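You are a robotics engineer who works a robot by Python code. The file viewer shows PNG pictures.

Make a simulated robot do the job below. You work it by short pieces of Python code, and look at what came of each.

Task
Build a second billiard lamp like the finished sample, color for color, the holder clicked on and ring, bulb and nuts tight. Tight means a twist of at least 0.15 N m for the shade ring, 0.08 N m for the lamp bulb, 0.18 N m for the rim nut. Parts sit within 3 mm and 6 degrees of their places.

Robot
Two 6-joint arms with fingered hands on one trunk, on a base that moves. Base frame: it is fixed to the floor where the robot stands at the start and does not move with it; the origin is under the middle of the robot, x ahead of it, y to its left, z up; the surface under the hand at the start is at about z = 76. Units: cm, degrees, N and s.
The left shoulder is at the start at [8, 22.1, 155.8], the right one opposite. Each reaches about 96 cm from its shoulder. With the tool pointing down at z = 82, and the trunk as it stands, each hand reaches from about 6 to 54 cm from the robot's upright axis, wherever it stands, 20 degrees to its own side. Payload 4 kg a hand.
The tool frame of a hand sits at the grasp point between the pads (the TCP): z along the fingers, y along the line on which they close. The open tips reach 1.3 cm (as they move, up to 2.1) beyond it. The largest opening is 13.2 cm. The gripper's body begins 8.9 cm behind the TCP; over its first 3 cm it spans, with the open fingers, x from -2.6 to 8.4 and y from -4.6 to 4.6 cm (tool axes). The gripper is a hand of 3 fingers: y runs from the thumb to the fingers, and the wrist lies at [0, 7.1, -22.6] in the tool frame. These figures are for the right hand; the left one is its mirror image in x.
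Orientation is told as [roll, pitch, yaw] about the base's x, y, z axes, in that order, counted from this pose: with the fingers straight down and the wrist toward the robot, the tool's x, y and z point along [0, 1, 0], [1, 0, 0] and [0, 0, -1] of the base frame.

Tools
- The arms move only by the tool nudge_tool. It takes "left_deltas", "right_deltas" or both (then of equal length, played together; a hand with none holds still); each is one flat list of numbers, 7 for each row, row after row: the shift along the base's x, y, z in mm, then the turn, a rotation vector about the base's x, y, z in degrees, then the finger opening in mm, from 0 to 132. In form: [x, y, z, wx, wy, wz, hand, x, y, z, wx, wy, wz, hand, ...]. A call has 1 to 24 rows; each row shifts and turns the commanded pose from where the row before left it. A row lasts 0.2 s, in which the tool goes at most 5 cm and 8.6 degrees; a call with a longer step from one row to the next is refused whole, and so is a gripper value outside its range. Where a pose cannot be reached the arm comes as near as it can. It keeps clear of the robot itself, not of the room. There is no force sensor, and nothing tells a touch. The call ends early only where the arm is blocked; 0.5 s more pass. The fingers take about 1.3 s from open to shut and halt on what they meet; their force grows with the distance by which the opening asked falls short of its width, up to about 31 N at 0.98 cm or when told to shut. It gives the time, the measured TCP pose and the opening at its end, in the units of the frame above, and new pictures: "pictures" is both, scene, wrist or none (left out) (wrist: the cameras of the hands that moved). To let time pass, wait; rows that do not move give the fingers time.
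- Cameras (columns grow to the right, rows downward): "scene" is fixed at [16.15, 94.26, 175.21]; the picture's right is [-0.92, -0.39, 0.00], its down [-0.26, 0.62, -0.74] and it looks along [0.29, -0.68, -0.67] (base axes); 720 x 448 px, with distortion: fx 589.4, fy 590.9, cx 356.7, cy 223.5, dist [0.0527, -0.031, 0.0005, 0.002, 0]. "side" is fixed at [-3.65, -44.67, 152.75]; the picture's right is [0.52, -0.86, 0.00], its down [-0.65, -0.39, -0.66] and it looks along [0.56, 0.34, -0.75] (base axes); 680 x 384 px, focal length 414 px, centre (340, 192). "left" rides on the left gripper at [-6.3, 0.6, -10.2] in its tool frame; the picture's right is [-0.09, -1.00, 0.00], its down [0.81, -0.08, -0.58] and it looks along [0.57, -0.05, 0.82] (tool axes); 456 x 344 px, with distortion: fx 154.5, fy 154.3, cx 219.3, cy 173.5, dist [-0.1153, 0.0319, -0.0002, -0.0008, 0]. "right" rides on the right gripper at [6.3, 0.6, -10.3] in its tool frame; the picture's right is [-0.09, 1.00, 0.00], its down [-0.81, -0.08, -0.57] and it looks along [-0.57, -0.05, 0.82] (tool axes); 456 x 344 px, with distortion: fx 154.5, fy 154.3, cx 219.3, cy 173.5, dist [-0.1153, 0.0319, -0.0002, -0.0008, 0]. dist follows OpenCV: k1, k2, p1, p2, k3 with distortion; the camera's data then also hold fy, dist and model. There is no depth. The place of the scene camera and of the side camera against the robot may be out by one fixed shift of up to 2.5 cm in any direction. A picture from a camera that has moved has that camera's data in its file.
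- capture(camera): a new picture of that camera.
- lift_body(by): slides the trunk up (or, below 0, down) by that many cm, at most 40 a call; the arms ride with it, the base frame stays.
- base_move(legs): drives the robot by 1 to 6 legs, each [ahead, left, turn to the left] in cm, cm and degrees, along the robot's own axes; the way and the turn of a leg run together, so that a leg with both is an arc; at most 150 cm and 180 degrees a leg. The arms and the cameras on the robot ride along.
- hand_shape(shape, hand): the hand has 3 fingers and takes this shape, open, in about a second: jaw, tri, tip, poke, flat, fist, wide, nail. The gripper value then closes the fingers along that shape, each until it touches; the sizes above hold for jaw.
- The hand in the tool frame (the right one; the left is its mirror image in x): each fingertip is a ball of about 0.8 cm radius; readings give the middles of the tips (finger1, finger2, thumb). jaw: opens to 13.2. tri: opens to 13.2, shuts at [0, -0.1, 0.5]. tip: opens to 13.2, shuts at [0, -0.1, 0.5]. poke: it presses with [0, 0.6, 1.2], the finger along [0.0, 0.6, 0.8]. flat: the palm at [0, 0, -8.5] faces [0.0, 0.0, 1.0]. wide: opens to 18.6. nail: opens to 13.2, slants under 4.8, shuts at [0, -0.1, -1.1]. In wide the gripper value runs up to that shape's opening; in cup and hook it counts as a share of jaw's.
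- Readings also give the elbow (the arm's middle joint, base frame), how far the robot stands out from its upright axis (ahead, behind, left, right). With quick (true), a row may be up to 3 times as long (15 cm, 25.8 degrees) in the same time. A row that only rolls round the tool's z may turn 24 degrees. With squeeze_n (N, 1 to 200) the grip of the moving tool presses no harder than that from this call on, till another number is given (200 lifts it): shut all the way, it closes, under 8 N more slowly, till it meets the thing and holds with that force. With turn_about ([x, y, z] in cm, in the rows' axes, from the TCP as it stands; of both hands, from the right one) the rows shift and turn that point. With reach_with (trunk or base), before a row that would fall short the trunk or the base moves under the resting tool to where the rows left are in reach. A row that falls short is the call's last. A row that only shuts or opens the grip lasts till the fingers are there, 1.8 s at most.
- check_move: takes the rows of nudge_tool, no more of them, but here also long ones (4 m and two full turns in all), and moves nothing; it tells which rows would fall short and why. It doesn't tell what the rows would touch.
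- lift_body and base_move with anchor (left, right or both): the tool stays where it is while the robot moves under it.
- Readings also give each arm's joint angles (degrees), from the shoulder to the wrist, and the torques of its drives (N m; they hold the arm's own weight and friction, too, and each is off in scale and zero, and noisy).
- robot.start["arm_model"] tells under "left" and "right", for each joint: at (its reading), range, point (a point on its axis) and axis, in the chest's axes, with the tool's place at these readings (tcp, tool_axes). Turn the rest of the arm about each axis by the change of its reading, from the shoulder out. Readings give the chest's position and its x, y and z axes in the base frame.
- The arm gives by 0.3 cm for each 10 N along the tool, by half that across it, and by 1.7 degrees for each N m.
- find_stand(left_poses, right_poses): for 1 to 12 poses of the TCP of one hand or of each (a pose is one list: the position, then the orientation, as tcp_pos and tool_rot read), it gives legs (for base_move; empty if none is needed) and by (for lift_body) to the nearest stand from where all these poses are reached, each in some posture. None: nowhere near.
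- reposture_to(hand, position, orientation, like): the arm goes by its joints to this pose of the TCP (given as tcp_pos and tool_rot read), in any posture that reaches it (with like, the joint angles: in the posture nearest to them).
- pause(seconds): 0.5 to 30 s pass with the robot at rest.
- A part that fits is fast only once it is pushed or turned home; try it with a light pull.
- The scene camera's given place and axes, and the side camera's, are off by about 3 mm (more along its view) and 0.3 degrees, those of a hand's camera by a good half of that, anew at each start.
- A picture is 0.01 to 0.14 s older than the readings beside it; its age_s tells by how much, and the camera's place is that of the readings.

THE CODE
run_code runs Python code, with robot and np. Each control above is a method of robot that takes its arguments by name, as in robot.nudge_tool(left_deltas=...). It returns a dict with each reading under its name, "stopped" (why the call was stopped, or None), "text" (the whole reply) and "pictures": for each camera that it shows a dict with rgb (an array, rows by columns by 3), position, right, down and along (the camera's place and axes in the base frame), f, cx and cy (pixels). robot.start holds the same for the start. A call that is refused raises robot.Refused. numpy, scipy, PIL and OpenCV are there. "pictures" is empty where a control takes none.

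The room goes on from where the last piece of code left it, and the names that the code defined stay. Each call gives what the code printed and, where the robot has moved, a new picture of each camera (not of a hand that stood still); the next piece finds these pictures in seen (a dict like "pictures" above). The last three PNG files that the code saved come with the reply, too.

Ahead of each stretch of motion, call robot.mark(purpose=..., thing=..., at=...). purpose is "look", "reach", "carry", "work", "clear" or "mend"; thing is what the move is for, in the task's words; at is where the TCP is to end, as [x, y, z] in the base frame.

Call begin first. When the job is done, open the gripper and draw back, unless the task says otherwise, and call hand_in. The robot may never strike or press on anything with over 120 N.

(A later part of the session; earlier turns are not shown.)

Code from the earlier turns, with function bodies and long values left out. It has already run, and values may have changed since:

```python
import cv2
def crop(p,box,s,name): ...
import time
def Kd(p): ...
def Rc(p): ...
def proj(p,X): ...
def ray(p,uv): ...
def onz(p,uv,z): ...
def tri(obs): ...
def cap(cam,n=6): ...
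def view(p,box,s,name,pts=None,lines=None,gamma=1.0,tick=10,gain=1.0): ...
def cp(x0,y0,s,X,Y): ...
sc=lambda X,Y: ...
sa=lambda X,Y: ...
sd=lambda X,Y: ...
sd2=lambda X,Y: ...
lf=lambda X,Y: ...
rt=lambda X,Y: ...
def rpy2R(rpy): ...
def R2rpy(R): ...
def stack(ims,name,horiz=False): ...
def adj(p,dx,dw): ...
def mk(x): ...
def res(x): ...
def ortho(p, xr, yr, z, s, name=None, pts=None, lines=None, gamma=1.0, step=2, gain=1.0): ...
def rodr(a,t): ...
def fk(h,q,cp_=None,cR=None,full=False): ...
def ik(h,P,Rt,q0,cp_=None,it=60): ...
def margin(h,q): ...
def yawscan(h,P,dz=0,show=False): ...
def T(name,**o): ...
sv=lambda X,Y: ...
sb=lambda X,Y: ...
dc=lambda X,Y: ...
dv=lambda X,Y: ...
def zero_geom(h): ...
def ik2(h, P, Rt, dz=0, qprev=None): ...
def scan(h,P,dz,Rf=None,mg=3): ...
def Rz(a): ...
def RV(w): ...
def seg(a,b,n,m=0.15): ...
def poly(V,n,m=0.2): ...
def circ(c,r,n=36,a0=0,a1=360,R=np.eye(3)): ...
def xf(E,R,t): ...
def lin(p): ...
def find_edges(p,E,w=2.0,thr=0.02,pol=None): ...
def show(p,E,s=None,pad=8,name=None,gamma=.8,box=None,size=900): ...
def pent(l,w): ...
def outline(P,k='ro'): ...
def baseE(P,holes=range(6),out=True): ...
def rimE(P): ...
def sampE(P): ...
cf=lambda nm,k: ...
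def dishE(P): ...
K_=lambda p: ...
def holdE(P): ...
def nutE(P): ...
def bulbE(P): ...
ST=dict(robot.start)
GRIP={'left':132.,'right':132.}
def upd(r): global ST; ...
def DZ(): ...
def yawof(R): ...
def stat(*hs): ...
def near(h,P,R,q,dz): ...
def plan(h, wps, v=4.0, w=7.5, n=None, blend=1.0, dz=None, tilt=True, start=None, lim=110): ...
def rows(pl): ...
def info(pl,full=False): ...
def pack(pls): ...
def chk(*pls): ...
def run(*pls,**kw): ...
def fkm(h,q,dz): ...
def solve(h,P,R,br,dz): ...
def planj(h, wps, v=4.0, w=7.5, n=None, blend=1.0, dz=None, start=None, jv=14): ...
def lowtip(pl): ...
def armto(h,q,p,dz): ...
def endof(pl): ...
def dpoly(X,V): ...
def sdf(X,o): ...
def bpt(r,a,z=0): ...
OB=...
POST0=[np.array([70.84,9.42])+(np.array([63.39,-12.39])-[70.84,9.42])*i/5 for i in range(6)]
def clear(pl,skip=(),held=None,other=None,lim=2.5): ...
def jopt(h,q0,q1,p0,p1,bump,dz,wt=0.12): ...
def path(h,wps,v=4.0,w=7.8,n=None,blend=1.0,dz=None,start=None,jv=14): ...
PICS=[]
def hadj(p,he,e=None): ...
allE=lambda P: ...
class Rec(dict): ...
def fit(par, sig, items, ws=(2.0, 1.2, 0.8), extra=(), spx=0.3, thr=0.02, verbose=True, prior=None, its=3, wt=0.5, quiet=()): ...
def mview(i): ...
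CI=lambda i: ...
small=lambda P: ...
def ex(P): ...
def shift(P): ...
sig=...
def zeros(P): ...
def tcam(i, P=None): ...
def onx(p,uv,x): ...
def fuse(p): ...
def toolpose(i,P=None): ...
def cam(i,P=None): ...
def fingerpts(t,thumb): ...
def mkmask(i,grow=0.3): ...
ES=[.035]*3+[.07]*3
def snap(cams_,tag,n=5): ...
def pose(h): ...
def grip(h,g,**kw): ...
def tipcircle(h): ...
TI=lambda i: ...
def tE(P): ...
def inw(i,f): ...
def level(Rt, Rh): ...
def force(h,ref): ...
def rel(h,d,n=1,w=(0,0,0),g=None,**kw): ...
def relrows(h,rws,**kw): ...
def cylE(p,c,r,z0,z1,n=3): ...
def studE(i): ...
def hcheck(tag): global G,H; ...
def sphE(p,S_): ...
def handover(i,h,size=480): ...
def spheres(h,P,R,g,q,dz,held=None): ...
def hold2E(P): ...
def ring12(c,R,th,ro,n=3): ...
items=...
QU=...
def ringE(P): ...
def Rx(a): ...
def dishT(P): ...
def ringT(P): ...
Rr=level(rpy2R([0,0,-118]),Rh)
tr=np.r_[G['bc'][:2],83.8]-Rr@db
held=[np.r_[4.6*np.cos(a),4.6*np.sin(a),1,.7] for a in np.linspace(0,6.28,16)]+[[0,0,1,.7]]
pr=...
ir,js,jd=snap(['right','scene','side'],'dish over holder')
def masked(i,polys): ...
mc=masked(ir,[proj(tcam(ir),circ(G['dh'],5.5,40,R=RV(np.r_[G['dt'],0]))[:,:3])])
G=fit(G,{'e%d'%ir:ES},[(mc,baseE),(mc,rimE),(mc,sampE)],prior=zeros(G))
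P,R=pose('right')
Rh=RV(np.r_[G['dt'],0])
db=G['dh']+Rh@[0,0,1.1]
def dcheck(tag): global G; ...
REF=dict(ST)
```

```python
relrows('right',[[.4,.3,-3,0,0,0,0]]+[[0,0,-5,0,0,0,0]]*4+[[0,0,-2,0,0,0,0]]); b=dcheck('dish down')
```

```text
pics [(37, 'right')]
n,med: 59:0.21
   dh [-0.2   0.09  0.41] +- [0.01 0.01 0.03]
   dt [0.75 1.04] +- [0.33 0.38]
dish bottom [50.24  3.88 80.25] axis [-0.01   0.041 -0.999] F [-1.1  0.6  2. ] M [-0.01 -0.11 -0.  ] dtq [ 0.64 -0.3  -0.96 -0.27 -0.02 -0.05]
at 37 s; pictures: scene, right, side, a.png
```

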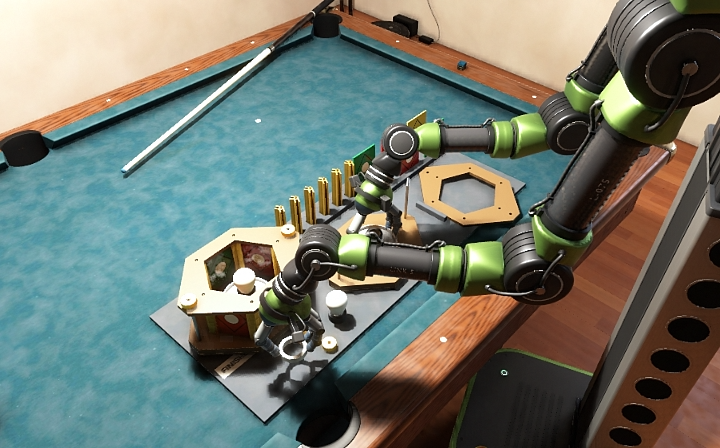

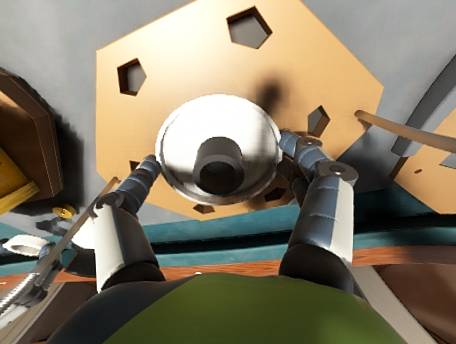

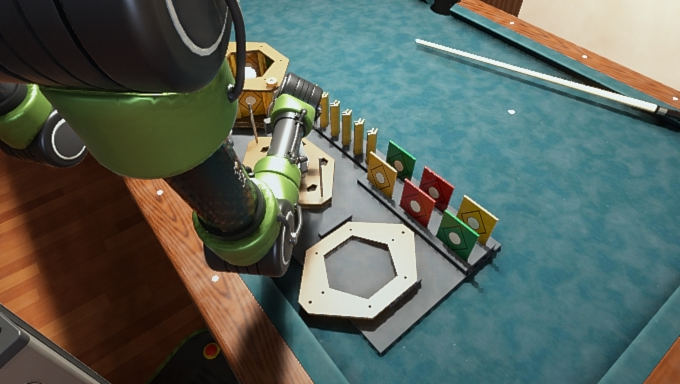

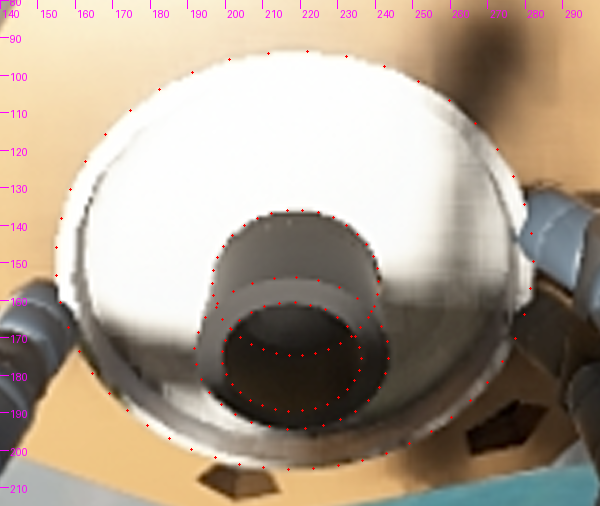

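```python
robot.mark(purpose='clear',thing='reflector dish',at=[62,-12,94])
relrows('right',[[0,0,-.5,0,0,0,114]]); print(ST['right_width'])
snap(['right'],'dish released')
OB['dish']=('c',G['bc'],81.35,5.25)
P,R=pose('right'); Rr=rpy2R([0,0,-108.9]); tr=np.r_[POST0[5],93.5]+Rr@[0,-.35,0]
pr=path('right',[(P+[0,0,5],None,114,'c',2.5),((53,2,95),None,80),(tr+[-1,1,1.5],Rr,26),(tr,Rr,24,'c',2)],v=3.5,blend=1.3); info(pr); clear(pr,skip=['tray'])
Rh=RV(np.r_[G['gt'],0]); gb=G['gh']+Rh@[0,0,1.2]
Rl=level(rpy2R([0,0,-80]),Rh); tl=np.r_[G['bc'][:2],83.8]-Rl@gb
pl=path('left',[((46,31,88),None,None),((43,16,88),-110,None),(tl+[-1,1,1.5],Rl,None),(tl,Rl,None,'c',1.2)],v=3.2,blend=1.3,start=None); info(pl); clear(pl,skip=['tray'],held=[[0,0,.5,2.0]],other=pr)
for y in range(-40,-215,-10): print(y,solve('left',np.r_[G['bc'][:2],83],y,0,DZ()).round(0))
```

```text
11.41
pics [(38, 'right')]
right 13 rows; max step 34.3 mm 2.0 deg min margin 27 max dq 5 end q [ -4.  25.   0.  80.  36. -87. 116.] max tilt 3
  clear right {'base': (1.1, 'finger', 0), 'dish': (0.5, 'finger', 0)}
left 17 rows; max step 31.3 mm 7.4 deg min margin -3 max dq 11 end q [ -29.   18.    0.   76.  -32. -117.  -60.] max tilt 2
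  clear left {'holder': (-0.4, 'held', 17), 'dish': (1.5, 'held', 17), 'other': (6.4, 'wrist/box', 17)}
-40 [ -25.   24.    0.   63.  -11. -126.  -18.]
-50 [ -27.   23.    0.   64.  -18. -124.  -28.]
-60 [ -28.   22.    0.   66.  -24. -121.  -38.]
-70 [ -29.   21.    0.   68.  -29. -118.  -48.]
-80 [ -30.   19.    0.   70.  -33. -114.  -57.]
-90 [ -31.   18.    0.   73.  -36. -110.  -66.]
-100 [ -32.   16.    0.   76.  -38. -105.  -74.]
-110 [-32.  14.   0.  78. -40. -99. -82.]
-120 [-32.  12.   0.  81. -40. -93. -90.]
-130 [-32.  10.   0.  84. -40. -87. -98.]
-140 [ -32.    8.    0.   86.  -38.  -81. -107.]
-150 [ -31.    6.    0.   88.  -36.  -75. -116.]
-160 [ -30.    4.    0.   90.  -32.  -70. -125.]
-170 [ -29.    3.    0.   92.  -27.  -64. -136.]
-180 [ -27.    2.    0.   93.  -20.  -60. -148.]
-190 [ -26.    1.    0.   94.  -12.  -57. -161.]
-200 [ -24.    1.    0.   94.   -3.  -55. -175.]
-210 [-22.   1.   0.  94.   6. -56. 170.]
at 38 s; pictures: scene, right, side
```

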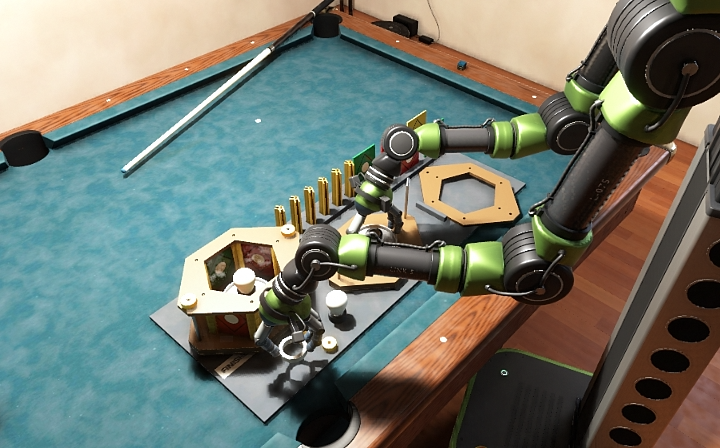

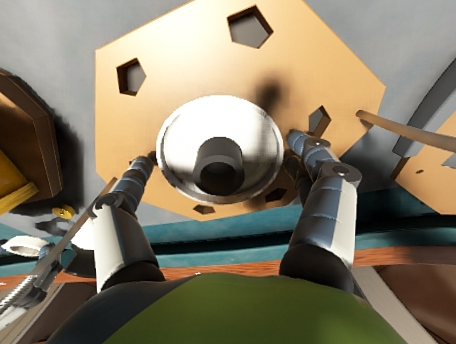

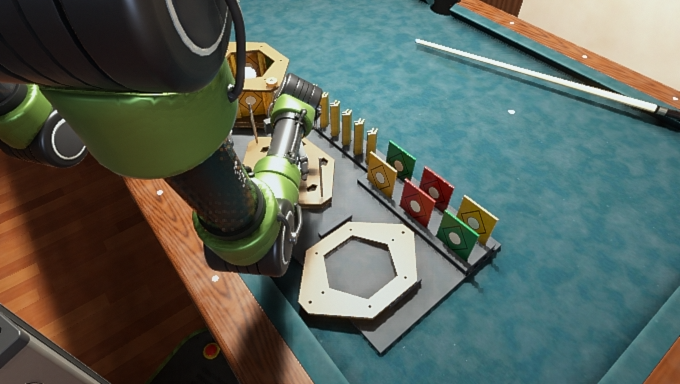

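```python
def sweep(h,P,dz,Rl=np.eye(3),y0=None,y1=None,step=10):
    out=[]
    for y in np.arange(y0,y1-1e-6,-step):
        q=solve(h,P,rpy2R([0,0,y])@Rl,0,dz); out.append(np.full(7,np.nan) if q is None else q)
    return np.array(out)
for z in (82,85,87):
  for dz in (-9,-7,-6,-5,-4,-3,-2,0):
    q=sweep('left',np.r_[G['bc'][:2],z],dz,Rx(-1.8),140,-190); print(z,dz,'nan',np.isnan(q[:,0]).sum(),'min j4 %.0f max|j6| %.1f j7 %.0f..%.0f j5 %.0f'%(np.nanmin(q[:,3]),np.nanmax(np.abs(q[:,5])),q[0,6],q[-1,6],np.nanmax(np.abs(q[:,4]))))
```

```text
82 -9 nan 0 min j4 56 max|j6| 118.5 j7 155..-160 j5 38
82 -7 nan 0 min j4 50 max|j6| 114.1 j7 154..-159 j5 39
82 -6 nan 0 min j4 46 max|j6| 111.8 j7 154..-159 j5 39
82 -5 nan 0 min j4 43 max|j6| 109.2 j7 153..-158 j5 39
82 -4 nan 0 min j4 38 max|j6| 106.3 j7 152..-158 j5 39
82 -3 nan 0 min j4 33 max|j6| 102.9 j7 151..-157 j5 40
82 -2 nan 0 min j4 26 max|j6| 98.6 j7 150..-156 j5 40
82 0 nan 8 min j4 21 max|j6| 88.2 j7 148..-155 j5 41
85 -9 nan 0 min j4 63 max|j6| 124.4 j7 157..-162 j5 38
85 -7 nan 0 min j4 58 max|j6| 120.6 j7 156..-161 j5 38
85 -6 nan 0 min j4 56 max|j6| 118.5 j7 155..-160 j5 38
85 -5 nan 0 min j4 53 max|j6| 116.4 j7 155..-160 j5 38
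85 -4 nan 0 min j4 50 max|j6| 114.1 j7 154..-159 j5 39
85 -3 nan 0 min j4 46 max|j6| 111.8 j7 154..-159 j5 39
85 -2 nan 0 min j4 43 max|j6| 109.2 j7 153..-158 j5 39
85 0 nan 0 min j4 33 max|j6| 102.9 j7 151..-157 j5 40
87 -9 nan 0 min j4 67 max|j6| 128.1 j7 158..-162 j5 38
87 -7 nan 0 min j4 63 max|j6| 124.4 j7 157..-162 j5 38
87 -6 nan 0 min j4 61 max|j6| 122.5 j7 156..-161 j5 38
87 -5 nan 0 min j4 58 max|j6| 120.6 j7 156..-161 j5 38
87 -4 nan 0 min j4 56 max|j6| 118.5 j7 155..-160 j5 38
87 -3 nan 0 min j4 53 max|j6| 116.4 j7 155..-160 j5 38
87 -2 nan 0 min j4 50 max|j6| 114.1 j7 154..-159 j5 39
87 0 nan 0 min j4 43 max|j6| 109.2 j7 153..-158 j5 39
at 38 s; pictures: none, as the robot has not moved
```

```python
upd(robot.lift_body(by=9)); stat(); snap(['right','left'],'trunk up')
P,R=pose('right'); Rr=rpy2R([0,0,-108.9]); tr=np.r_[POST0[5],94.5]+Rr@[0,-.35,0]
pr=path('right',[((55,0,95),None,70),(tr,Rr,24)],v=2.5,blend=1.3); info(pr); clear(pr,skip=['tray'])
Rl=level(rpy2R([0,0,140]),Rh); tl=np.r_[G['bc'][:2],83.8]-Rl@gb
pl=path('left',[(tl+[0,0,5],Rl,None,'h',None,(-6,0,3)),(tl,Rl,None,'c',1.5)],v=3.2,w=8.2,blend=1.3); info(pl); clear(pl,skip=['tray'],held=[[0,0,1,.6]]+[[2.2*np.cos(a),2.2*np.sin(a),1,.6] for a in range(6)],other=pr); print(pl['P'][::3].round(1))
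```

```text
left tcp [53.35, 37.96, 91.72] rot [0.0, -1.8, -140.1] w 4.64 jaw tips [[-1.24, 3.12, 0.53], [1.24, 3.09, 0.54], [0.02, -3.26, 0.43]] 
    q [16.4, 5.9, 0.0, 88.3, -16.6, -59.5, -152.4] tq [0.03, 11.25, 1.41, 9.05, -0.26, 0.44, -0.01]
right tcp [50.44, 3.82, 90.54] rot [-2.6, 1.1, -117.7] w 11.4 jaw tips [[1.23, 6.5, 0.58], [-1.17, 6.53, 0.56], [0.0, -6.57, 0.4]] 
    q [-25.2, 9.0, 0.0, 81.8, 29.2, -60.4, 136.2] tq [0.66, 10.25, -0.41, 10.44, 0.64, 0.19, 0.0]
clock 39.9 dz -3.2 base [-0.05, 0.17, 0.0]
pics [(39, 'right'), (40, 'left')]
right 12 rows; max step 23.5 mm 1.5 deg min margin 36 max dq 4 end q [ -4.  24.   0.  67.  38. -77. 109.] max tilt 3
  clear right {}
left 41 rows; max step 14.5 mm 8.1 deg min margin 5 max dq 10 end q [-21.   4.   0.  81.  15. -49. 155.] max tilt 30
  clear left {'holder': (0.5, 'held', 41), 'dish': (2.3, 'held', 41)}
[[53.4 38.  91.8]
 [51.6 36.  92.1]
 [49.5 32.9 92.9]
 [48.7 30.1 93.5]
 [48.6 27.4 93.8]
 [48.8 24.6 93.9]
 [48.7 21.8 93.8]
 [48.4 18.9 93.7]
 [47.7 16.1 93.5]
 [47.  13.3 93.1]
 [46.8 10.6 92.5]
 [47.6  7.7 91.5]
 [49.7  4.4 90.2]
 [50.3  3.7 86.5]]
at 40 s; pictures: scene, right, left, side
```

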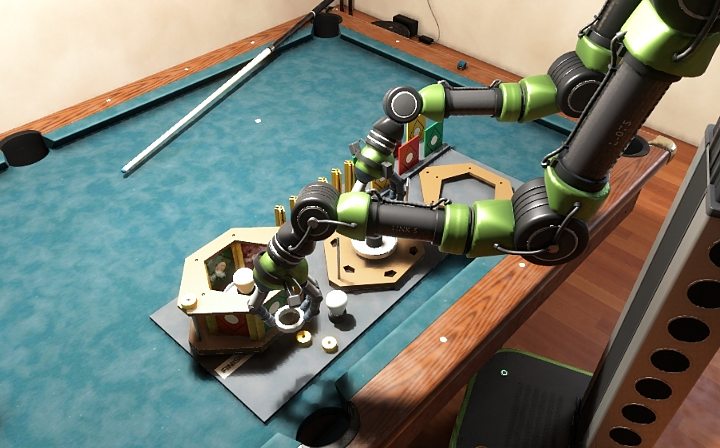

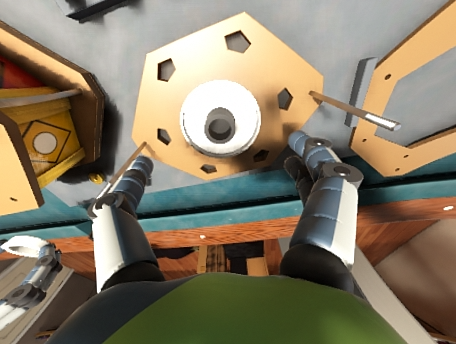

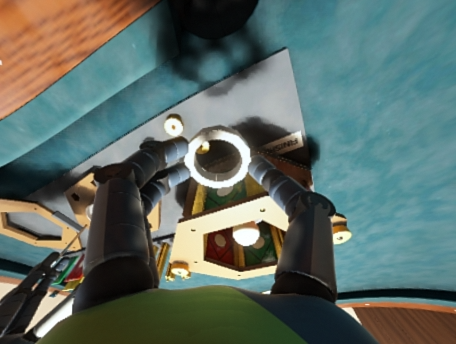

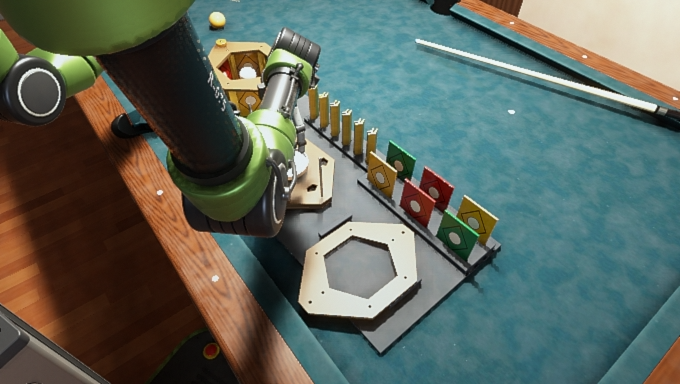

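```python
G=fit(G,dict(gh=.1,gt=2,ga=5),[(TI(40),ringT)],ws=(2,1.2,.8))
robot.mark(purpose='carry',thing='shade ring',at=[50.3,3.8,85.3])
run(pl,pr); stat(); il,ir,js,jd=snap(['left','right','scene','side'],'ring over holder')
def gcheck(i,show_=True):
    global G
    G=fit(G,dict(gh=.1,gt=2,ga=5),[(TI(i),ringT)],ws=(2,1.2,.8))
    mc=masked(i,[proj(cam(i),circ(np.r_[G['bc'][:2],81.3],5.6,40)[:,:3])])
    G=fit(G,{'e%d'%i:ES},[(mc,baseE),(mc,rimE)],prior=zeros(G))
    P,R=pose('left'); Rh=RV(np.r_[G['gt'],0]); gb=G['gh']+Rh@[0,0,1.2]; print('ring bottom',(P+R@gb).round(2),'axis',(R@Rh[:,2]).round(3),'holder',G['bc'].round(2))
    if show_: show(cam(i),np.vstack([inw(i,ringT)(G),hold2E(G)]),box=(150,85,290,205),size=700,name='a.png',gamma=1.2)
    return P+R@gb
gcheck(il)
```

```text
n,med: 52:0.14
   gh [-0.16  0.07  0.35] +- [0.02 0.01 0.05]
   gt [1.42 0.95] +- [0.68 0.68]
   ga -1.166 +- [1.43]
  left at [50.46  3.71 85.57] [-0.2, -1.7, 139.9] err [ 0.21 -0.02  0.23] [-0.4 -0.  -0.1] w 4.69
  right at [ 63.64 -12.1   94.44] [-0.1, 0.2, -108.9] err [ 0.14 -0.04 -0.06] [0.2 0.  0. ] w 2.42
left tcp [50.46, 3.71, 85.57] rot [-0.2, -1.7, 139.9] w 4.69 jaw tips [[-1.24, 3.12, 0.53], [1.24, 3.09, 0.54], [0.02, -3.26, 0.43]] 
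    q [-21.1, 3.5, 0.0, 80.5, 15.5, -48.2, 154.2] tq [0.22, 10.66, 1.64, 8.69, 0.24, 0.48, 0.01]
right tcp [63.64, -12.1, 94.44] rot [-0.1, 0.2, -108.9] w 2.42 jaw tips [[1.22, 2.0, 0.55], [-1.19, 2.01, 0.48], [-0.07, -2.13, 0.41]] 
    q [-3.4, 24.2, 0.0, 67.3, 37.8, -76.9, 108.3] tq [0.81, 14.32, -0.35, 10.35, 0.78, -0.04, -0.04]
clock 48.9 dz -3.2 base [-0.05, 0.17, 0.0]
pics [(41, 'left'), (42, 'right'), (43, 'scene'), (44, 'side')]
n,med: 48:0.14
   gh [-0.17  0.12  0.32] +- [0.02 0.01 0.05]
   gt [ 1.92 -0.7 ] +- [0.68 0.65]
   ga -1.333 +- [1.56]
n,med: 153:0.12 50:0.17
   e41 [-0.18  0.06 -0.09 -0.01  0.1   0.06] +- [0.01 0.01 0.01 0.04 0.05 0.03]
ring bottom [50.29  3.97 83.9 ] axis [ 0.011  0.009 -1.   ] holder [50.26  3.89 78.99]
at 49 s; pictures: scene, right, left, side, a.png
```

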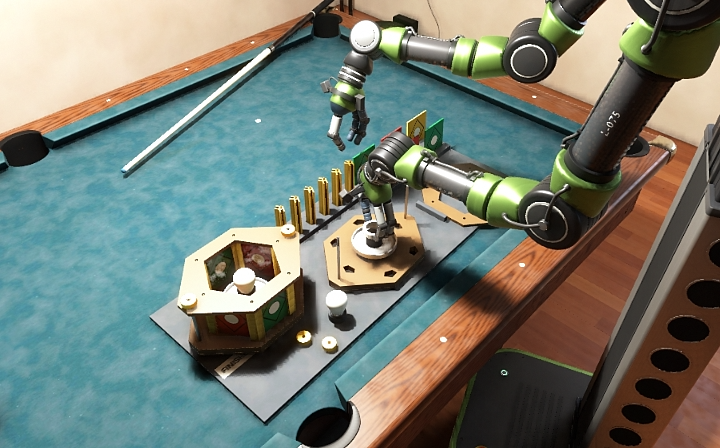

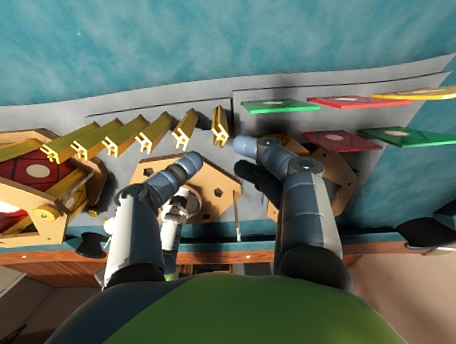

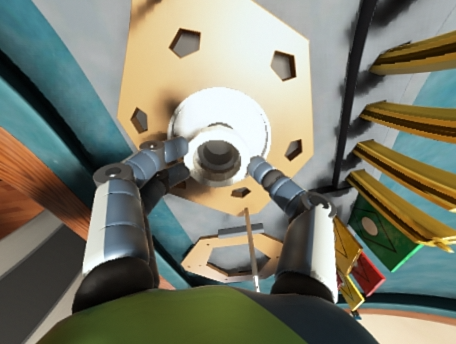

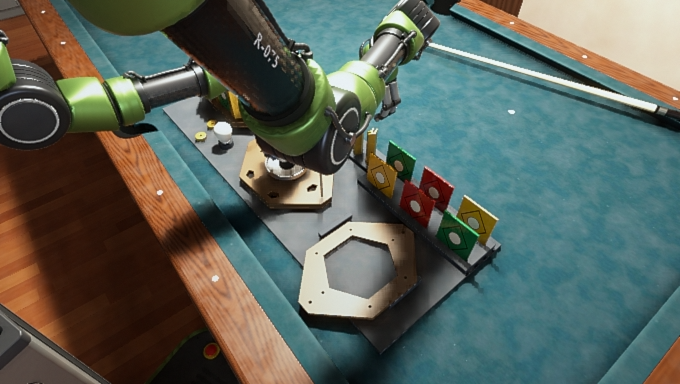

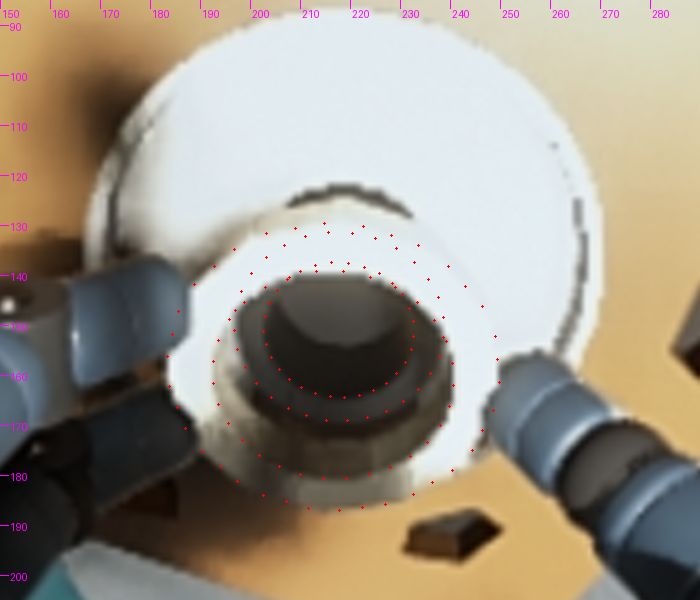

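```python
def MC(i): return lambda P:{**cam(i,P),'mask':PICS[i].get('mask2',PICS[i]['mask'])}
def maskcirc(i,c,r): masked(i,[proj(cam(i),circ(c,r,40)[:,:3])])
for i in (38,39): maskcirc(i,np.r_[G['bc'][:2],81.3],5.6)
items=[it for it in items]+[(MC(41),baseE),(MC(41),rimE),(MC(33),baseE),(MC(33),rimE),(MC(37),baseE),(MC(39),baseE),(MC(39),rimE),(CI(40),sampE),(CI(40),nutE),(CI(42),baseE),(CI(42),sampE),(CI(42),rimE),(CI(25),ringE)]
for i in (41,33,37,39,40,42,25): sig['e%d'%i]=ES
sig['gR']=.05; sig['gth']=2
t=time.time(); G=fit(G,sig,items,extra=[ex,shift],prior=zeros(G),ws=(1.2,.8),quiet=QU); print(time.time()-t)
P,R=pose('left'); Rh=RV(np.r_[G['gt'],0]); gb=G['gh']+Rh@[0,0,1.2]
gcheck(41,False)
```

```text
n,med: 197:0.10 195:0.14 165:0.13 16:0.11 103:0.11 136:0.09 74:0.18 130:0.12 127:0.09 128:0.17 110:0.09 128:0.11 116:0.13 116:0.10 116:0.19 89:0.11 78:0.13 25:0.08 82:0.09 88:0.18 93:0.16 84:0.18 95:0.17 154:0.10 148:0.21 139:0.13 110:0.16 56:0.13 16:0.14 130:0.09 131:0.11 140:0.10 46:0.13 70:0.16 49:0.11 81:0.10 101:0.17 63:0.12 54:0.09 59:0.14 152:0.12 50:0.15 116:0.09 43:0.11 141:0.12 187:0.10 60:0.12 59:0.10 22:0.16 106:0.17 51:0.12 13:0.19 58:0.15
   bc [50.29  3.87 78.99] +- [0.01 0.01 0.05]
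   bth 74.624 +- [0.03]
   rc [ 35.78 -24.51  78.48] +- [0.02 0.02 0.05]
   rth -18.986 +- [0.06]
   rt [-4.54  1.52] +- [0.07 0.05]
   he_left [ 0.07 -0.14 -0.1  -0.1   0.08 -0.06] +- [0.02 0.03 0.04 0.04 0.03 0.03]
   he_right [ 0.12  0.12 -0.33 -0.1   0.05  0.01] +- [0.02 0.04 0.04 0.04 0.03 0.04]
   dc [ 35.78 -24.54  77.09] +- [0.02 0.02 0.06]
   dzl 77.921 +- [0.06]
   gc [54.78 37.99 78.01] +- [0.02 0.02 0.06]
   n1 [48.85 31.57 78.06] +- [0.02 0.03 0.06]
   n2 [54.11 32.25 78.11] +- [0.03 0.03 0.07]
   e2 [-0.01 -0.02  0.02 -0.04  0.02  0.  ] +- [0.03 0.03 0.02 0.05 0.05 0.04]
   e3 [ 0.03 -0.05  0.   -0.05 -0.01  0.03] +- [0.03 0.03 0.03 0.06 0.05 0.05]
   e4 [ 0.05  0.01 -0.02  0.02 -0.01 -0.06] +- [0.02 0.02 0.02 0.04 0.05 0.04]
   e5 [ 0.01 -0.01  0.01  0.   -0.03 -0.05] +- [0.02 0.02 0.02 0.05 0.05 0.04]
   e6 [-0.   -0.05  0.04 -0.09 -0.   -0.06] +- [0.02 0.02 0.02 0.04 0.05 0.04]
   e7 [ 0.05  0.01 -0.02 -0.01 -0.09  0.05] +- [0.02 0.02 0.02 0.04 0.05 0.03]
   e10 [-0.    0.02 -0.01  0.01 -0.   -0.  ] +- [0.02 0.02 0.02 0.06 0.07 0.06]
   e12 [-0.01  0.06  0.03  0.03  0.02  0.03] +- [0.02 0.02 0.02 0.05 0.06 0.04]
   e15 [-0.01  0.03  0.05  0.06  0.   -0.  ] +- [0.02 0.02 0.02 0.05 0.06 0.04]
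   e20 [ 0.05  0.05 -0.01  0.01 -0.01  0.02] +- [0.02 0.02 0.01 0.05 0.05 0.04]
   e21 [ 0.02  0.    0.01 -0.02 -0.02  0.02] +- [0.02 0.02 0.02 0.04 0.06 0.04]
   e22 [ 0.01 -0.02 -0.06 -0.04  0.04  0.08] +- [0.02 0.02 0.02 0.04 0.05 0.04]
   hz 83.192 +- [0.05]
   e41 [-0.11  0.04 -0.07 -0.03  0.07  0.05] +- [0.02 0.02 0.02 0.05 0.06 0.04]
   e33 [ 0.03 -0.01  0.08 -0.05  0.   -0.05] +- [0.02 0.02 0.02 0.05 0.05 0.03]
   e37 [ 0.03 -0.03 -0.02  0.02 -0.   -0.01] +- [0.02 0.02 0.02 0.05 0.05 0.04]
   e39 [-0.03  0.03 -0.02  0.05  0.   -0.04] +- [0.02 0.02 0.02 0.05 0.05 0.04]
   e40 [ 0.01  0.02 -0.04  0.    0.03  0.02] +- [0.02 0.02 0.02 0.06 0.06 0.06]
   e42 [-0.04 -0.02  0.03 -0.01  0.05 -0.01] +- [0.02 0.02 0.02 0.04 0.05 0.04]
   e25 [-0.06 -0.05 -0.02  0.    0.    0.  ] +- [0.02 0.02 0.03 0.07 0.07 0.07]
   gR 2.714 +- [0.01]
   gth -138.423 +- [0.73]
   extra [-1.2 -0.   0.2  0.2 -0.6  0.2 -0.6  0.1  0.2  0.2 -0.6  0.1 -0.2 -1.
  0.4 -0.5 -0.8 -0.3]
   extra [ 0.4  0.5 -0.6]
22.652188301086426
n,med: 47:0.11
   gh [-0.14  0.16  0.33] +- [0.02 0.01 0.05]
   gt [ 1.99 -1.16] +- [0.67 0.65]
   ga -1.355 +- [1.57]
n,med: 151:0.12 50:0.15
   e41 [-0.11  0.04 -0.07 -0.03  0.07  0.04] +- [0.01 0.01 0.01 0.04 0.05 0.03]
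ring bottom [50.32  3.96 83.91] axis [ 0.018  0.014 -1.   ] holder [50.29  3.87 78.99]
at 49 s; pictures: none, as the robot has not moved
```

```python
REF=dict(ST); P0_=pose('left')[0]
relrows('left',[[-.3,-.9,-3,0,0,0,0],[0,0,-3,0,0,0,0],[0,0,-3,0,0,0,0],[0,0,-2,0,0,0,0]]); i=snap(['left'],'ring started')[0]; gcheck(i); print(force('left',REF),(pose('left')[0]-P0_).round(2),ST['left_fingertips'])
```

```text
pics [(45, 'left')]
n,med: 48:0.16
   gh [-0.09  0.18  0.32] +- [0.02 0.01 0.04]
   gt [ 1.71 -3.45] +- [0.72 0.62]
   ga -3.713 +- [1.79]
n,med: 150:0.12 39:0.21
   e45 [ 0.07  0.03  0.01 -0.   -0.    0.03] +- [0.01 0.01 0.01 0.04 0.05 0.03]
ring bottom [50.2   3.81 83.1 ] axis [ 0.042  0.046 -0.998] holder [50.29  3.87 78.99]
F [-1.4 -0.3  5.5] M [ 0.04 -0.05 -0.01] dtq [ 0.51 -1.66 -1.94 -0.21 -0.09 -0.05] [-0.11 -0.16 -0.82] [[-1.25, 3.16, 0.45], [1.24, 3.09, 0.54], [0.01, -3.15, 0.32]]
at 50 s; pictures: scene, left, side, a.png
```

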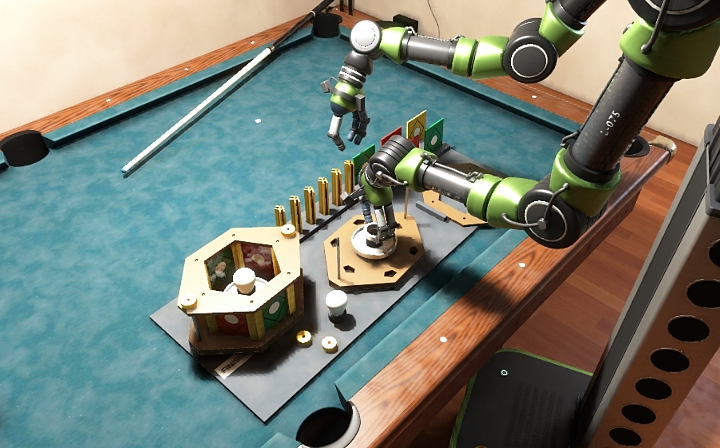

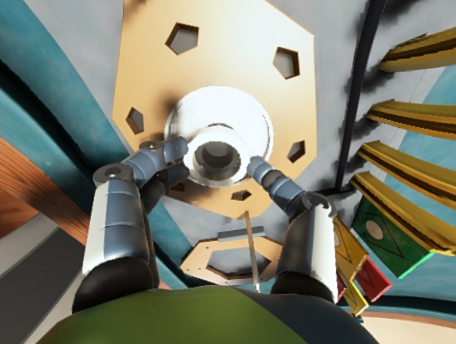

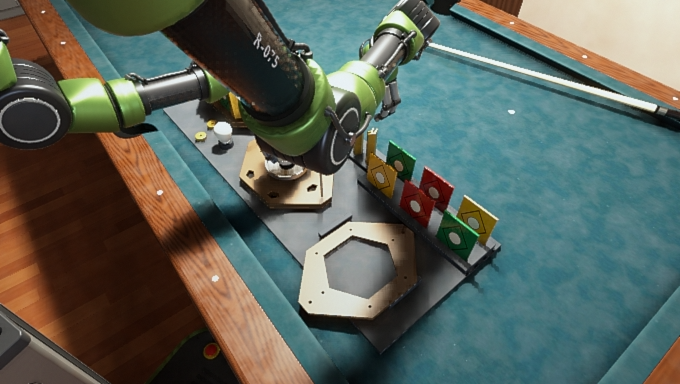

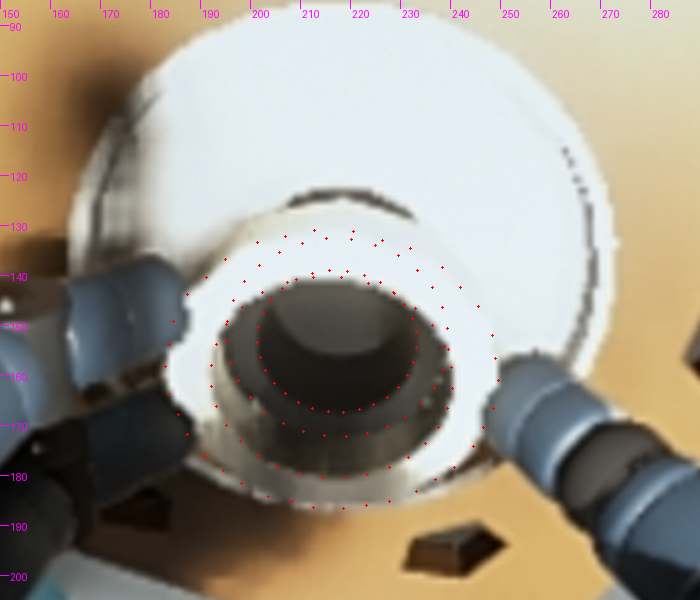

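```python
relrows('left',[[.6,.4,1.5,0,0,0,0],[.5,.4,0,0,0,0,0],[0,0,-1.5,0,0,0,0],[0,0,-1,0,0,0,0]]); i=snap(['left'],'ring started 2')[0]; gcheck(i); print(force('left',REF),(pose('left')[0]-P0_).round(2),ST['left_fingertips'])
```

```text
pics [(46, 'left')]
n,med: 43:0.15
   gh [-0.14  0.11  0.3 ] +- [0.03 0.01 0.05]
   gt [ 1.55 -1.64] +- [0.71 0.7 ]
   ga -2.124 +- [1.77]
n,med: 155:0.14 37:0.22
   e46 [ 0.07  0.08  0.02 -0.04  0.04 -0.  ] +- [0.01 0.01 0.01 0.04 0.05 0.03]
ring bottom [50.41  3.95 82.78] axis [ 0.018  0.025 -1.   ] holder [50.29  3.87 78.99]
F [-0.1  1.2  1.7] M [-0.28  0.07 -0.12] dtq [-0.94 -0.37 -0.51 -0.19  0.01  0.02] [ 0.05  0.   -1.16] [[-1.2, 3.1, 0.37], [1.22, 2.99, 0.58], [0.06, -3.13, 0.33]]
at 51 s; pictures: scene, left, side, a.png
```

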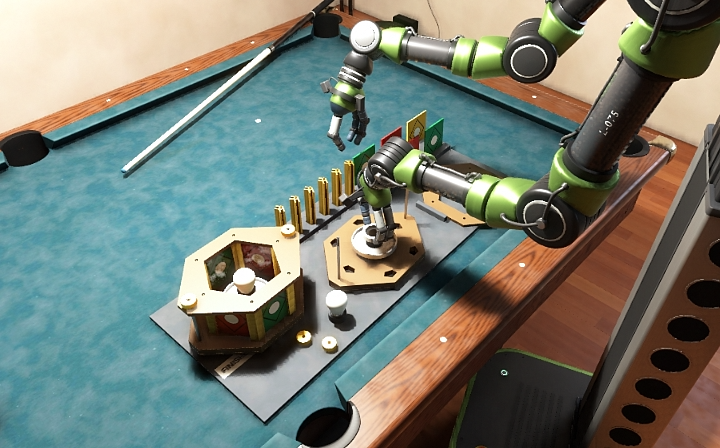

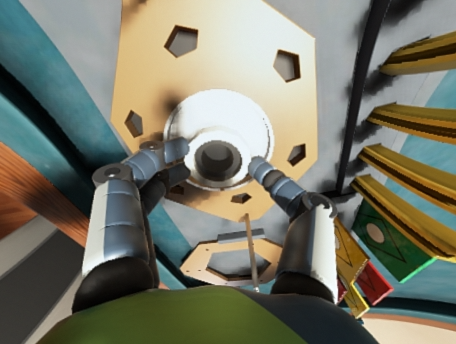

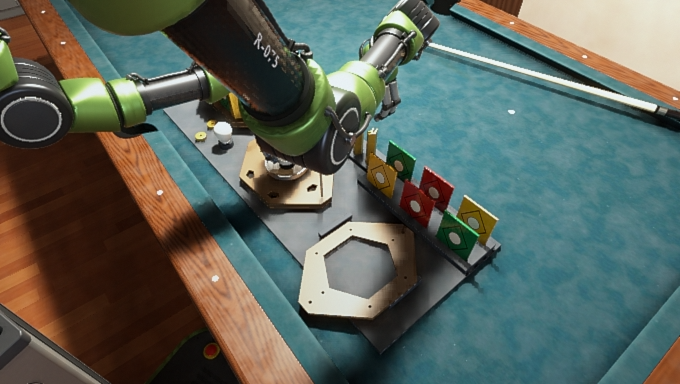

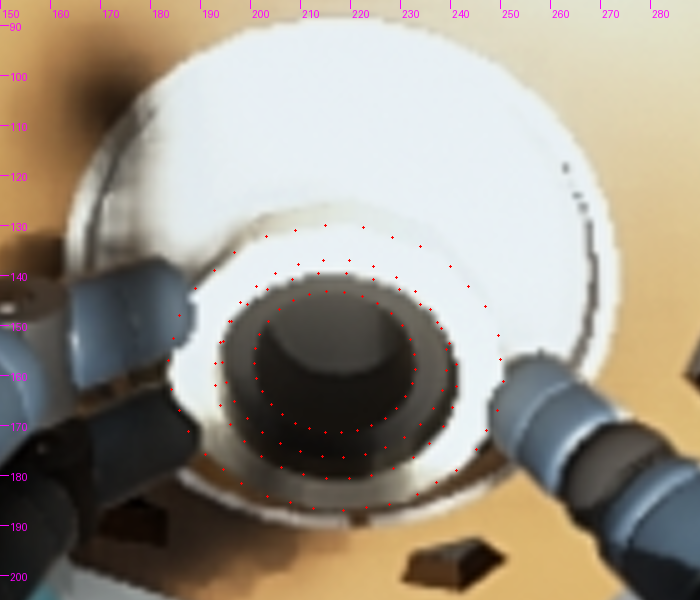

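```python
relrows('left',[[-.6,-.4,-2,0,0,0,0]]); zc=-1.4
for k in range(5):
    rel('left',[0,0,-.4],n=2); zc-=.4
    dzm=ST['left_tcp_pos'][2]-P0_[2]; print('cmd %.2f meas %.2f'%(zc,dzm),force('left',REF))
    if dzm-zc>.22 or zc<-3.3: break
i=snap(['left'],'ring at thread')[0]; gcheck(i); print((pose('left')[0]-P0_).round(2),ST['left_fingertips'])
```

```text
cmd -1.80 meas -1.71 F [-0.4  0.4  1.5] M [-0.1  -0.01 -0.12] dtq [-0.19 -0.26 -0.51 -0.11  0.01  0.06]
cmd -2.20 meas -2.22 F [-1.   0.8  1.4] M [-0.29 -0.1  -0.2 ] dtq [-0.5   0.61 -0.57 -0.25  0.04  0.08]
cmd -2.60 meas -2.79 F [-1.2  0.5  2.6] M [ 0.02 -0.16 -0.04] dtq [ 0.15  0.08 -0.96  0.06 -0.01  0.07]
cmd -3.00 meas -2.90 F [-1.4  2.8  5.7] M [ 0.08 -0.12  0.09] dtq [-0.77 -0.72 -1.74  0.5  -0.02  0.13]
cmd -3.40 meas -2.97 F [-2.5  2.5 11.4] M [ 0.02 -0.16 -0.04] dtq [-0.42 -2.59 -3.76  0.18 -0.13  0.14]
pics [(47, 'left')]
n,med: 34:0.19
   gh [-0.14  0.12  0.26] +- [0.03 0.01 0.06]
   gt [ 2.9  -1.01] +- [0.81 0.88]
   ga -1.612 +- [1.56]
n,med: 153:0.13 26:0.17
   e47 [-0.02 -0.03  0.04 -0.04  0.01  0.04] +- [0.01 0.01 0.01 0.04 0.05 0.03]
ring bottom [50.36  3.89 81.  ] axis [ 0.03 -0.   -1.  ] holder [50.29  3.87 78.99]
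[-0.01 -0.03 -2.98] [[-1.2, 3.1, 0.37], [1.22, 2.99, 0.58], [0.06, -3.13, 0.33]]
at 56 s; pictures: scene, left, side, a.png
```

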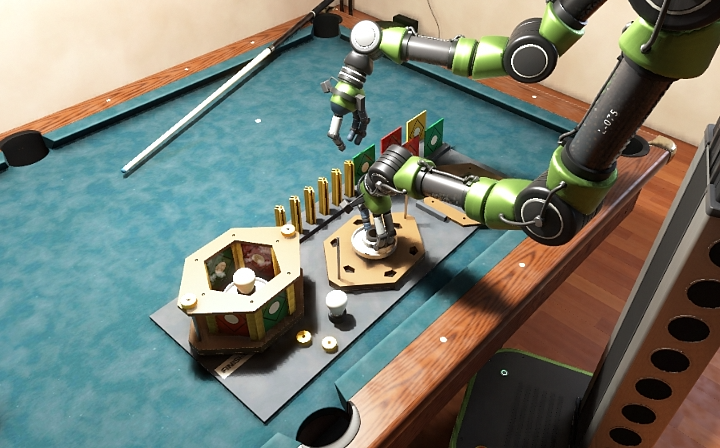

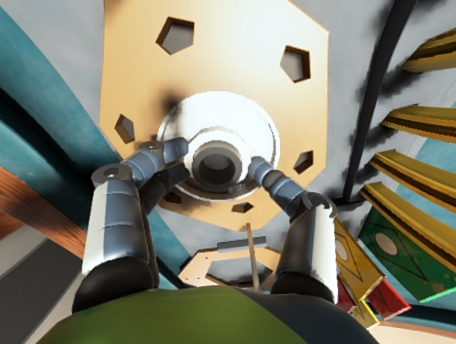

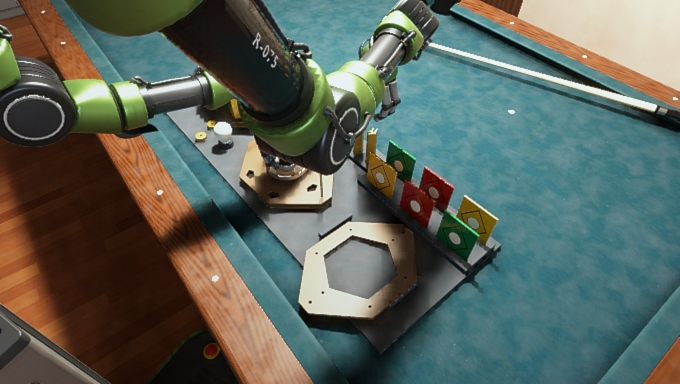

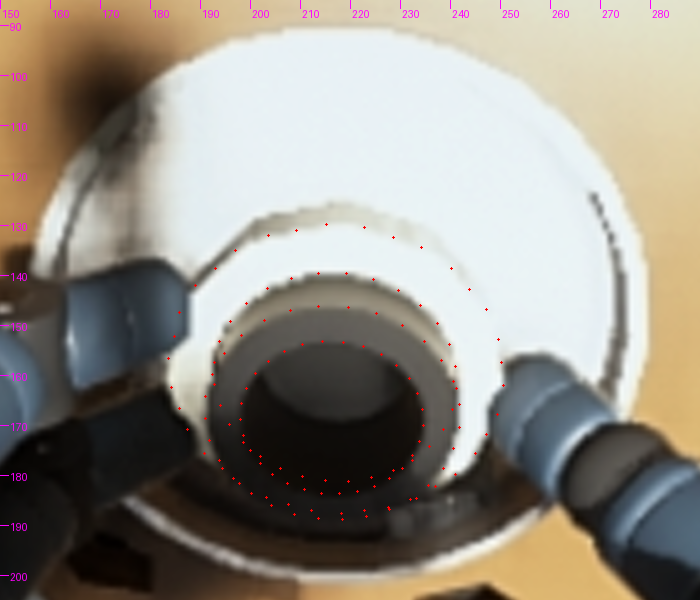

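```python
def turnrows(h,axis,ang,dz=0,g=None,step=8.4,ease=True,P=None):
    P=pose(h)[0] if P is None else P; g=GRIP[h] if g is None else g
    n=int(np.ceil(abs(ang)/step+(1 if ease else 0))); wts=np.ones(n)
    if ease and n>2: wts[0]=wts[-1]=.5
    a=np.r_[0,np.cumsum(wts)/wts.sum()]; off=np.r_[P[:2]-np.array(axis)[:2],0]
    Ps=np.array([Rz(ang*f)@off+[0,0,dz*f] for f in a]); d=np.diff(Ps,axis=0)*10
    return [list(d[k])+[0,0,ang*(a[k+1]-a[k]),g] for k in range(n)]
def dorows(h,rws,**kw):
    k=int(np.ceil(len(rws)/24)); ed=np.linspace(0,len(rws),k+1).round().astype(int)
    for a,b in zip(ed[:-1],ed[1:]):
        r=relrows(h,rws[a:b],**kw)
        if r.get('stopped'): print(r['text']); return False
    return True
robot.mark(purpose='work',thing='shade ring (screw down)',at=[50.3,3.9,82.0])
P,R=pose('left'); ax=(P+R@G['gh'])
REF=dict(ST)
dorows('left',turnrows('left',ax,-150,dz=0.05)); stat('left')
i=snap(['left'],'ring turn 1')[0]; gcheck(i); print((pose('left')[0]-P0_).round(2))
```

```text
left tcp [50.25, 3.94, 82.34] rot [-0.5, -1.6, -9.6] w 4.77 jaw tips [[-1.13, 2.98, 0.45], [1.23, 2.95, 0.49], [0.02, -3.23, 0.34]] 
    q [-21.4, 30.1, 0.0, 36.6, 7.8, -104.0, 11.1] tq [-0.77, 14.13, 1.72, 4.82, 0.11, 0.47, -0.07]
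clock 60.5 dz -3.2 base [-0.05, 0.17, 0.0]
pics [(48, 'left')]
n,med: 26:0.21
   gh [-0.1   0.09  0.23] +- [0.04 0.02 0.07]
   gt [3.09 0.76] +- [0.83 1.01]
   ga -3.709 +- [1.57]
n,med: 120:0.13 0:0.00
   e48 [ 0.03 -0.02 -0.   -0.   -0.03  0.06] +- [0.01 0.01 0.01 0.05 0.06 0.04]
ring bottom [50.33  3.86 80.88] axis [-0.023  0.01  -1.   ] holder [50.29  3.87 78.99]
[-0.06  0.24 -3.13]
at 60 s; pictures: scene, left, side, a.png
```

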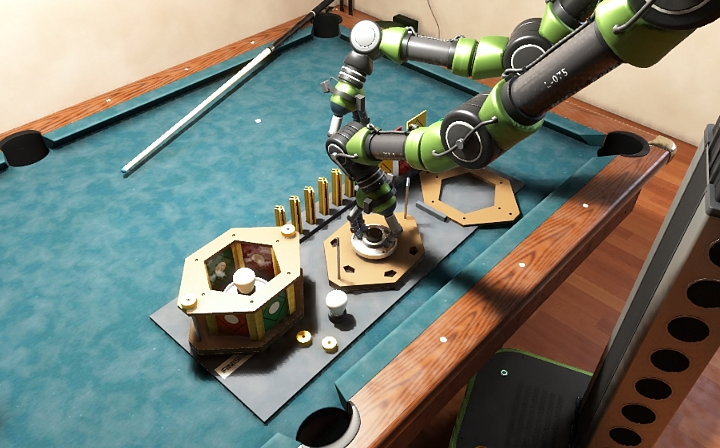

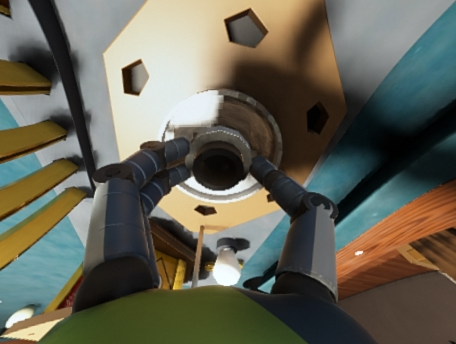

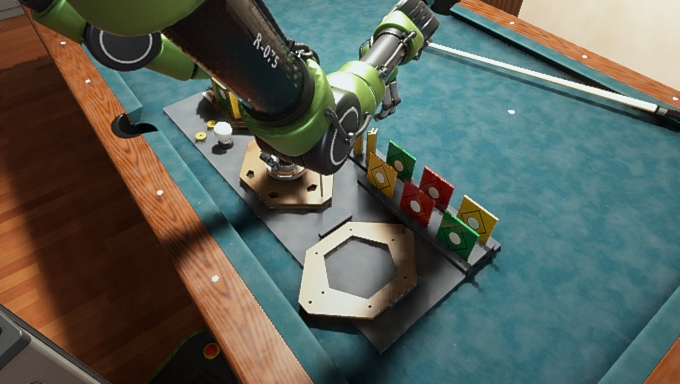

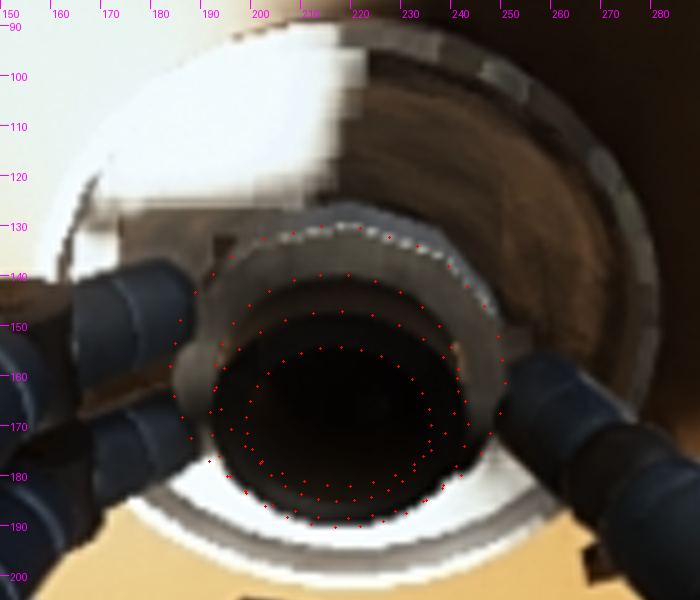

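```python
P,R=pose('left'); ax=(P+R@G['gh'])
dorows('left',turnrows('left',ax,-182,dz=-0.08)); stat('left')
i=snap(['left'],'ring turn 2')[0]; gcheck(i); print((pose('left')[0]-P0_).round(2))
```

```text
left tcp [50.33, 3.73, 82.25] rot [-0.4, -1.9, 168.4] w 4.7 jaw tips [[-1.19, 3.15, 0.41], [1.21, 2.9, 0.59], [0.0, -3.22, 0.39]] 
    q [-25.7, 5.1, 0.0, 73.2, -13.5, -41.8, -159.0] tq [-0.25, 9.29, 2.12, 7.85, 0.15, 0.58, 0.03]
clock 65.6 dz -3.2 base [-0.05, 0.17, 0.0]
pics [(49, 'left')]
n,med: 31:0.11
   gh [-0.14  0.07  0.26] +- [0.03 0.01 0.06]
   gt [2.28 1.55] +- [1.26 1.1 ]
   ga -2.191 +- [1.61]
n,med: 121:0.15 16:0.14
   e49 [ 0.06  0.    0.02 -0.    0.01 -0.05] +- [0.01 0.01 0.01 0.04 0.06 0.04]
ring bottom [50.29  3.85 80.8 ] axis [ 0.002 -0.022 -1.   ] holder [50.29  3.87 78.99]
[-0.   -0.01 -3.19]
at 66 s; pictures: scene, left, side, a.png
```

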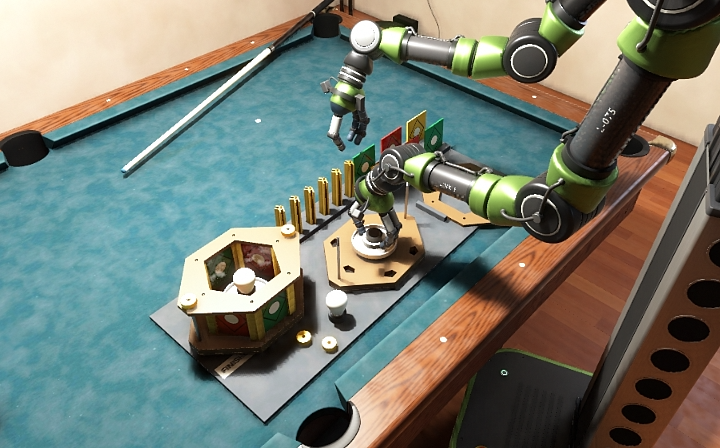

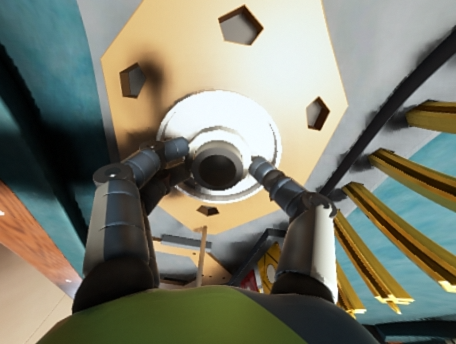

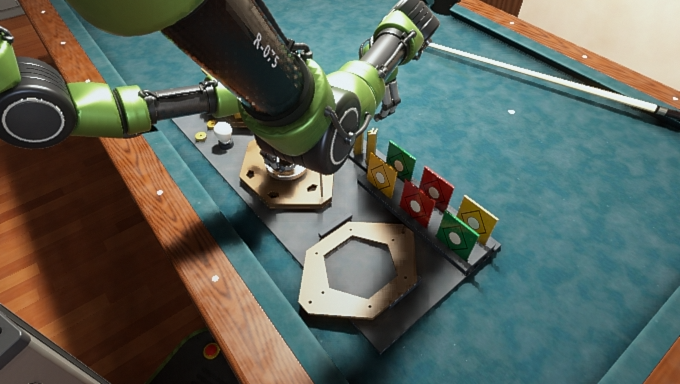

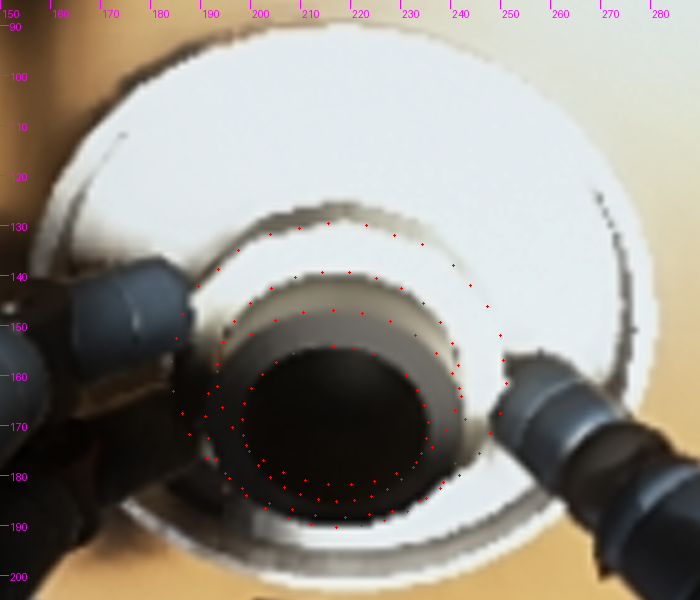

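```python
G.update(d2=np.r_[G['bc'][:2],81.3])
def dish2E(P): return circ(P['d2'],P['dro'],48)
H=fit(G,dict(d2=.3),[(CI(i),dish2E) for i in (38,39,47,49,43)],ws=(2,1.2,.8)); G['d2']=H['d2']
print('floor',G['d2'][2]-(G['dzl']-G['dc'][2]))
G.update(sdz=81.3,sgz=81.7,shz=83.2)
def sin_(P): return np.vstack([circ(np.r_[P['sc'][:2],P['sdz']],P['dro'],48),circ(np.r_[P['sc'][:2],P['sgz']],2.67,30),circ(np.r_[P['sc'][:2],P['shz']],1.88,24)])
stack([show(cam(i),sin_(G),size=480,gamma=2) for i in (4,40,0)],'a.png',True)
```

```text
n,med: 47:0.23 47:0.24 34:0.12 34:0.15 42:0.14
   d2 [50.27  3.81 81.27] +- [0.01 0.   0.01]
floor 80.42925649147601
at 66 s; pictures: a.png
```

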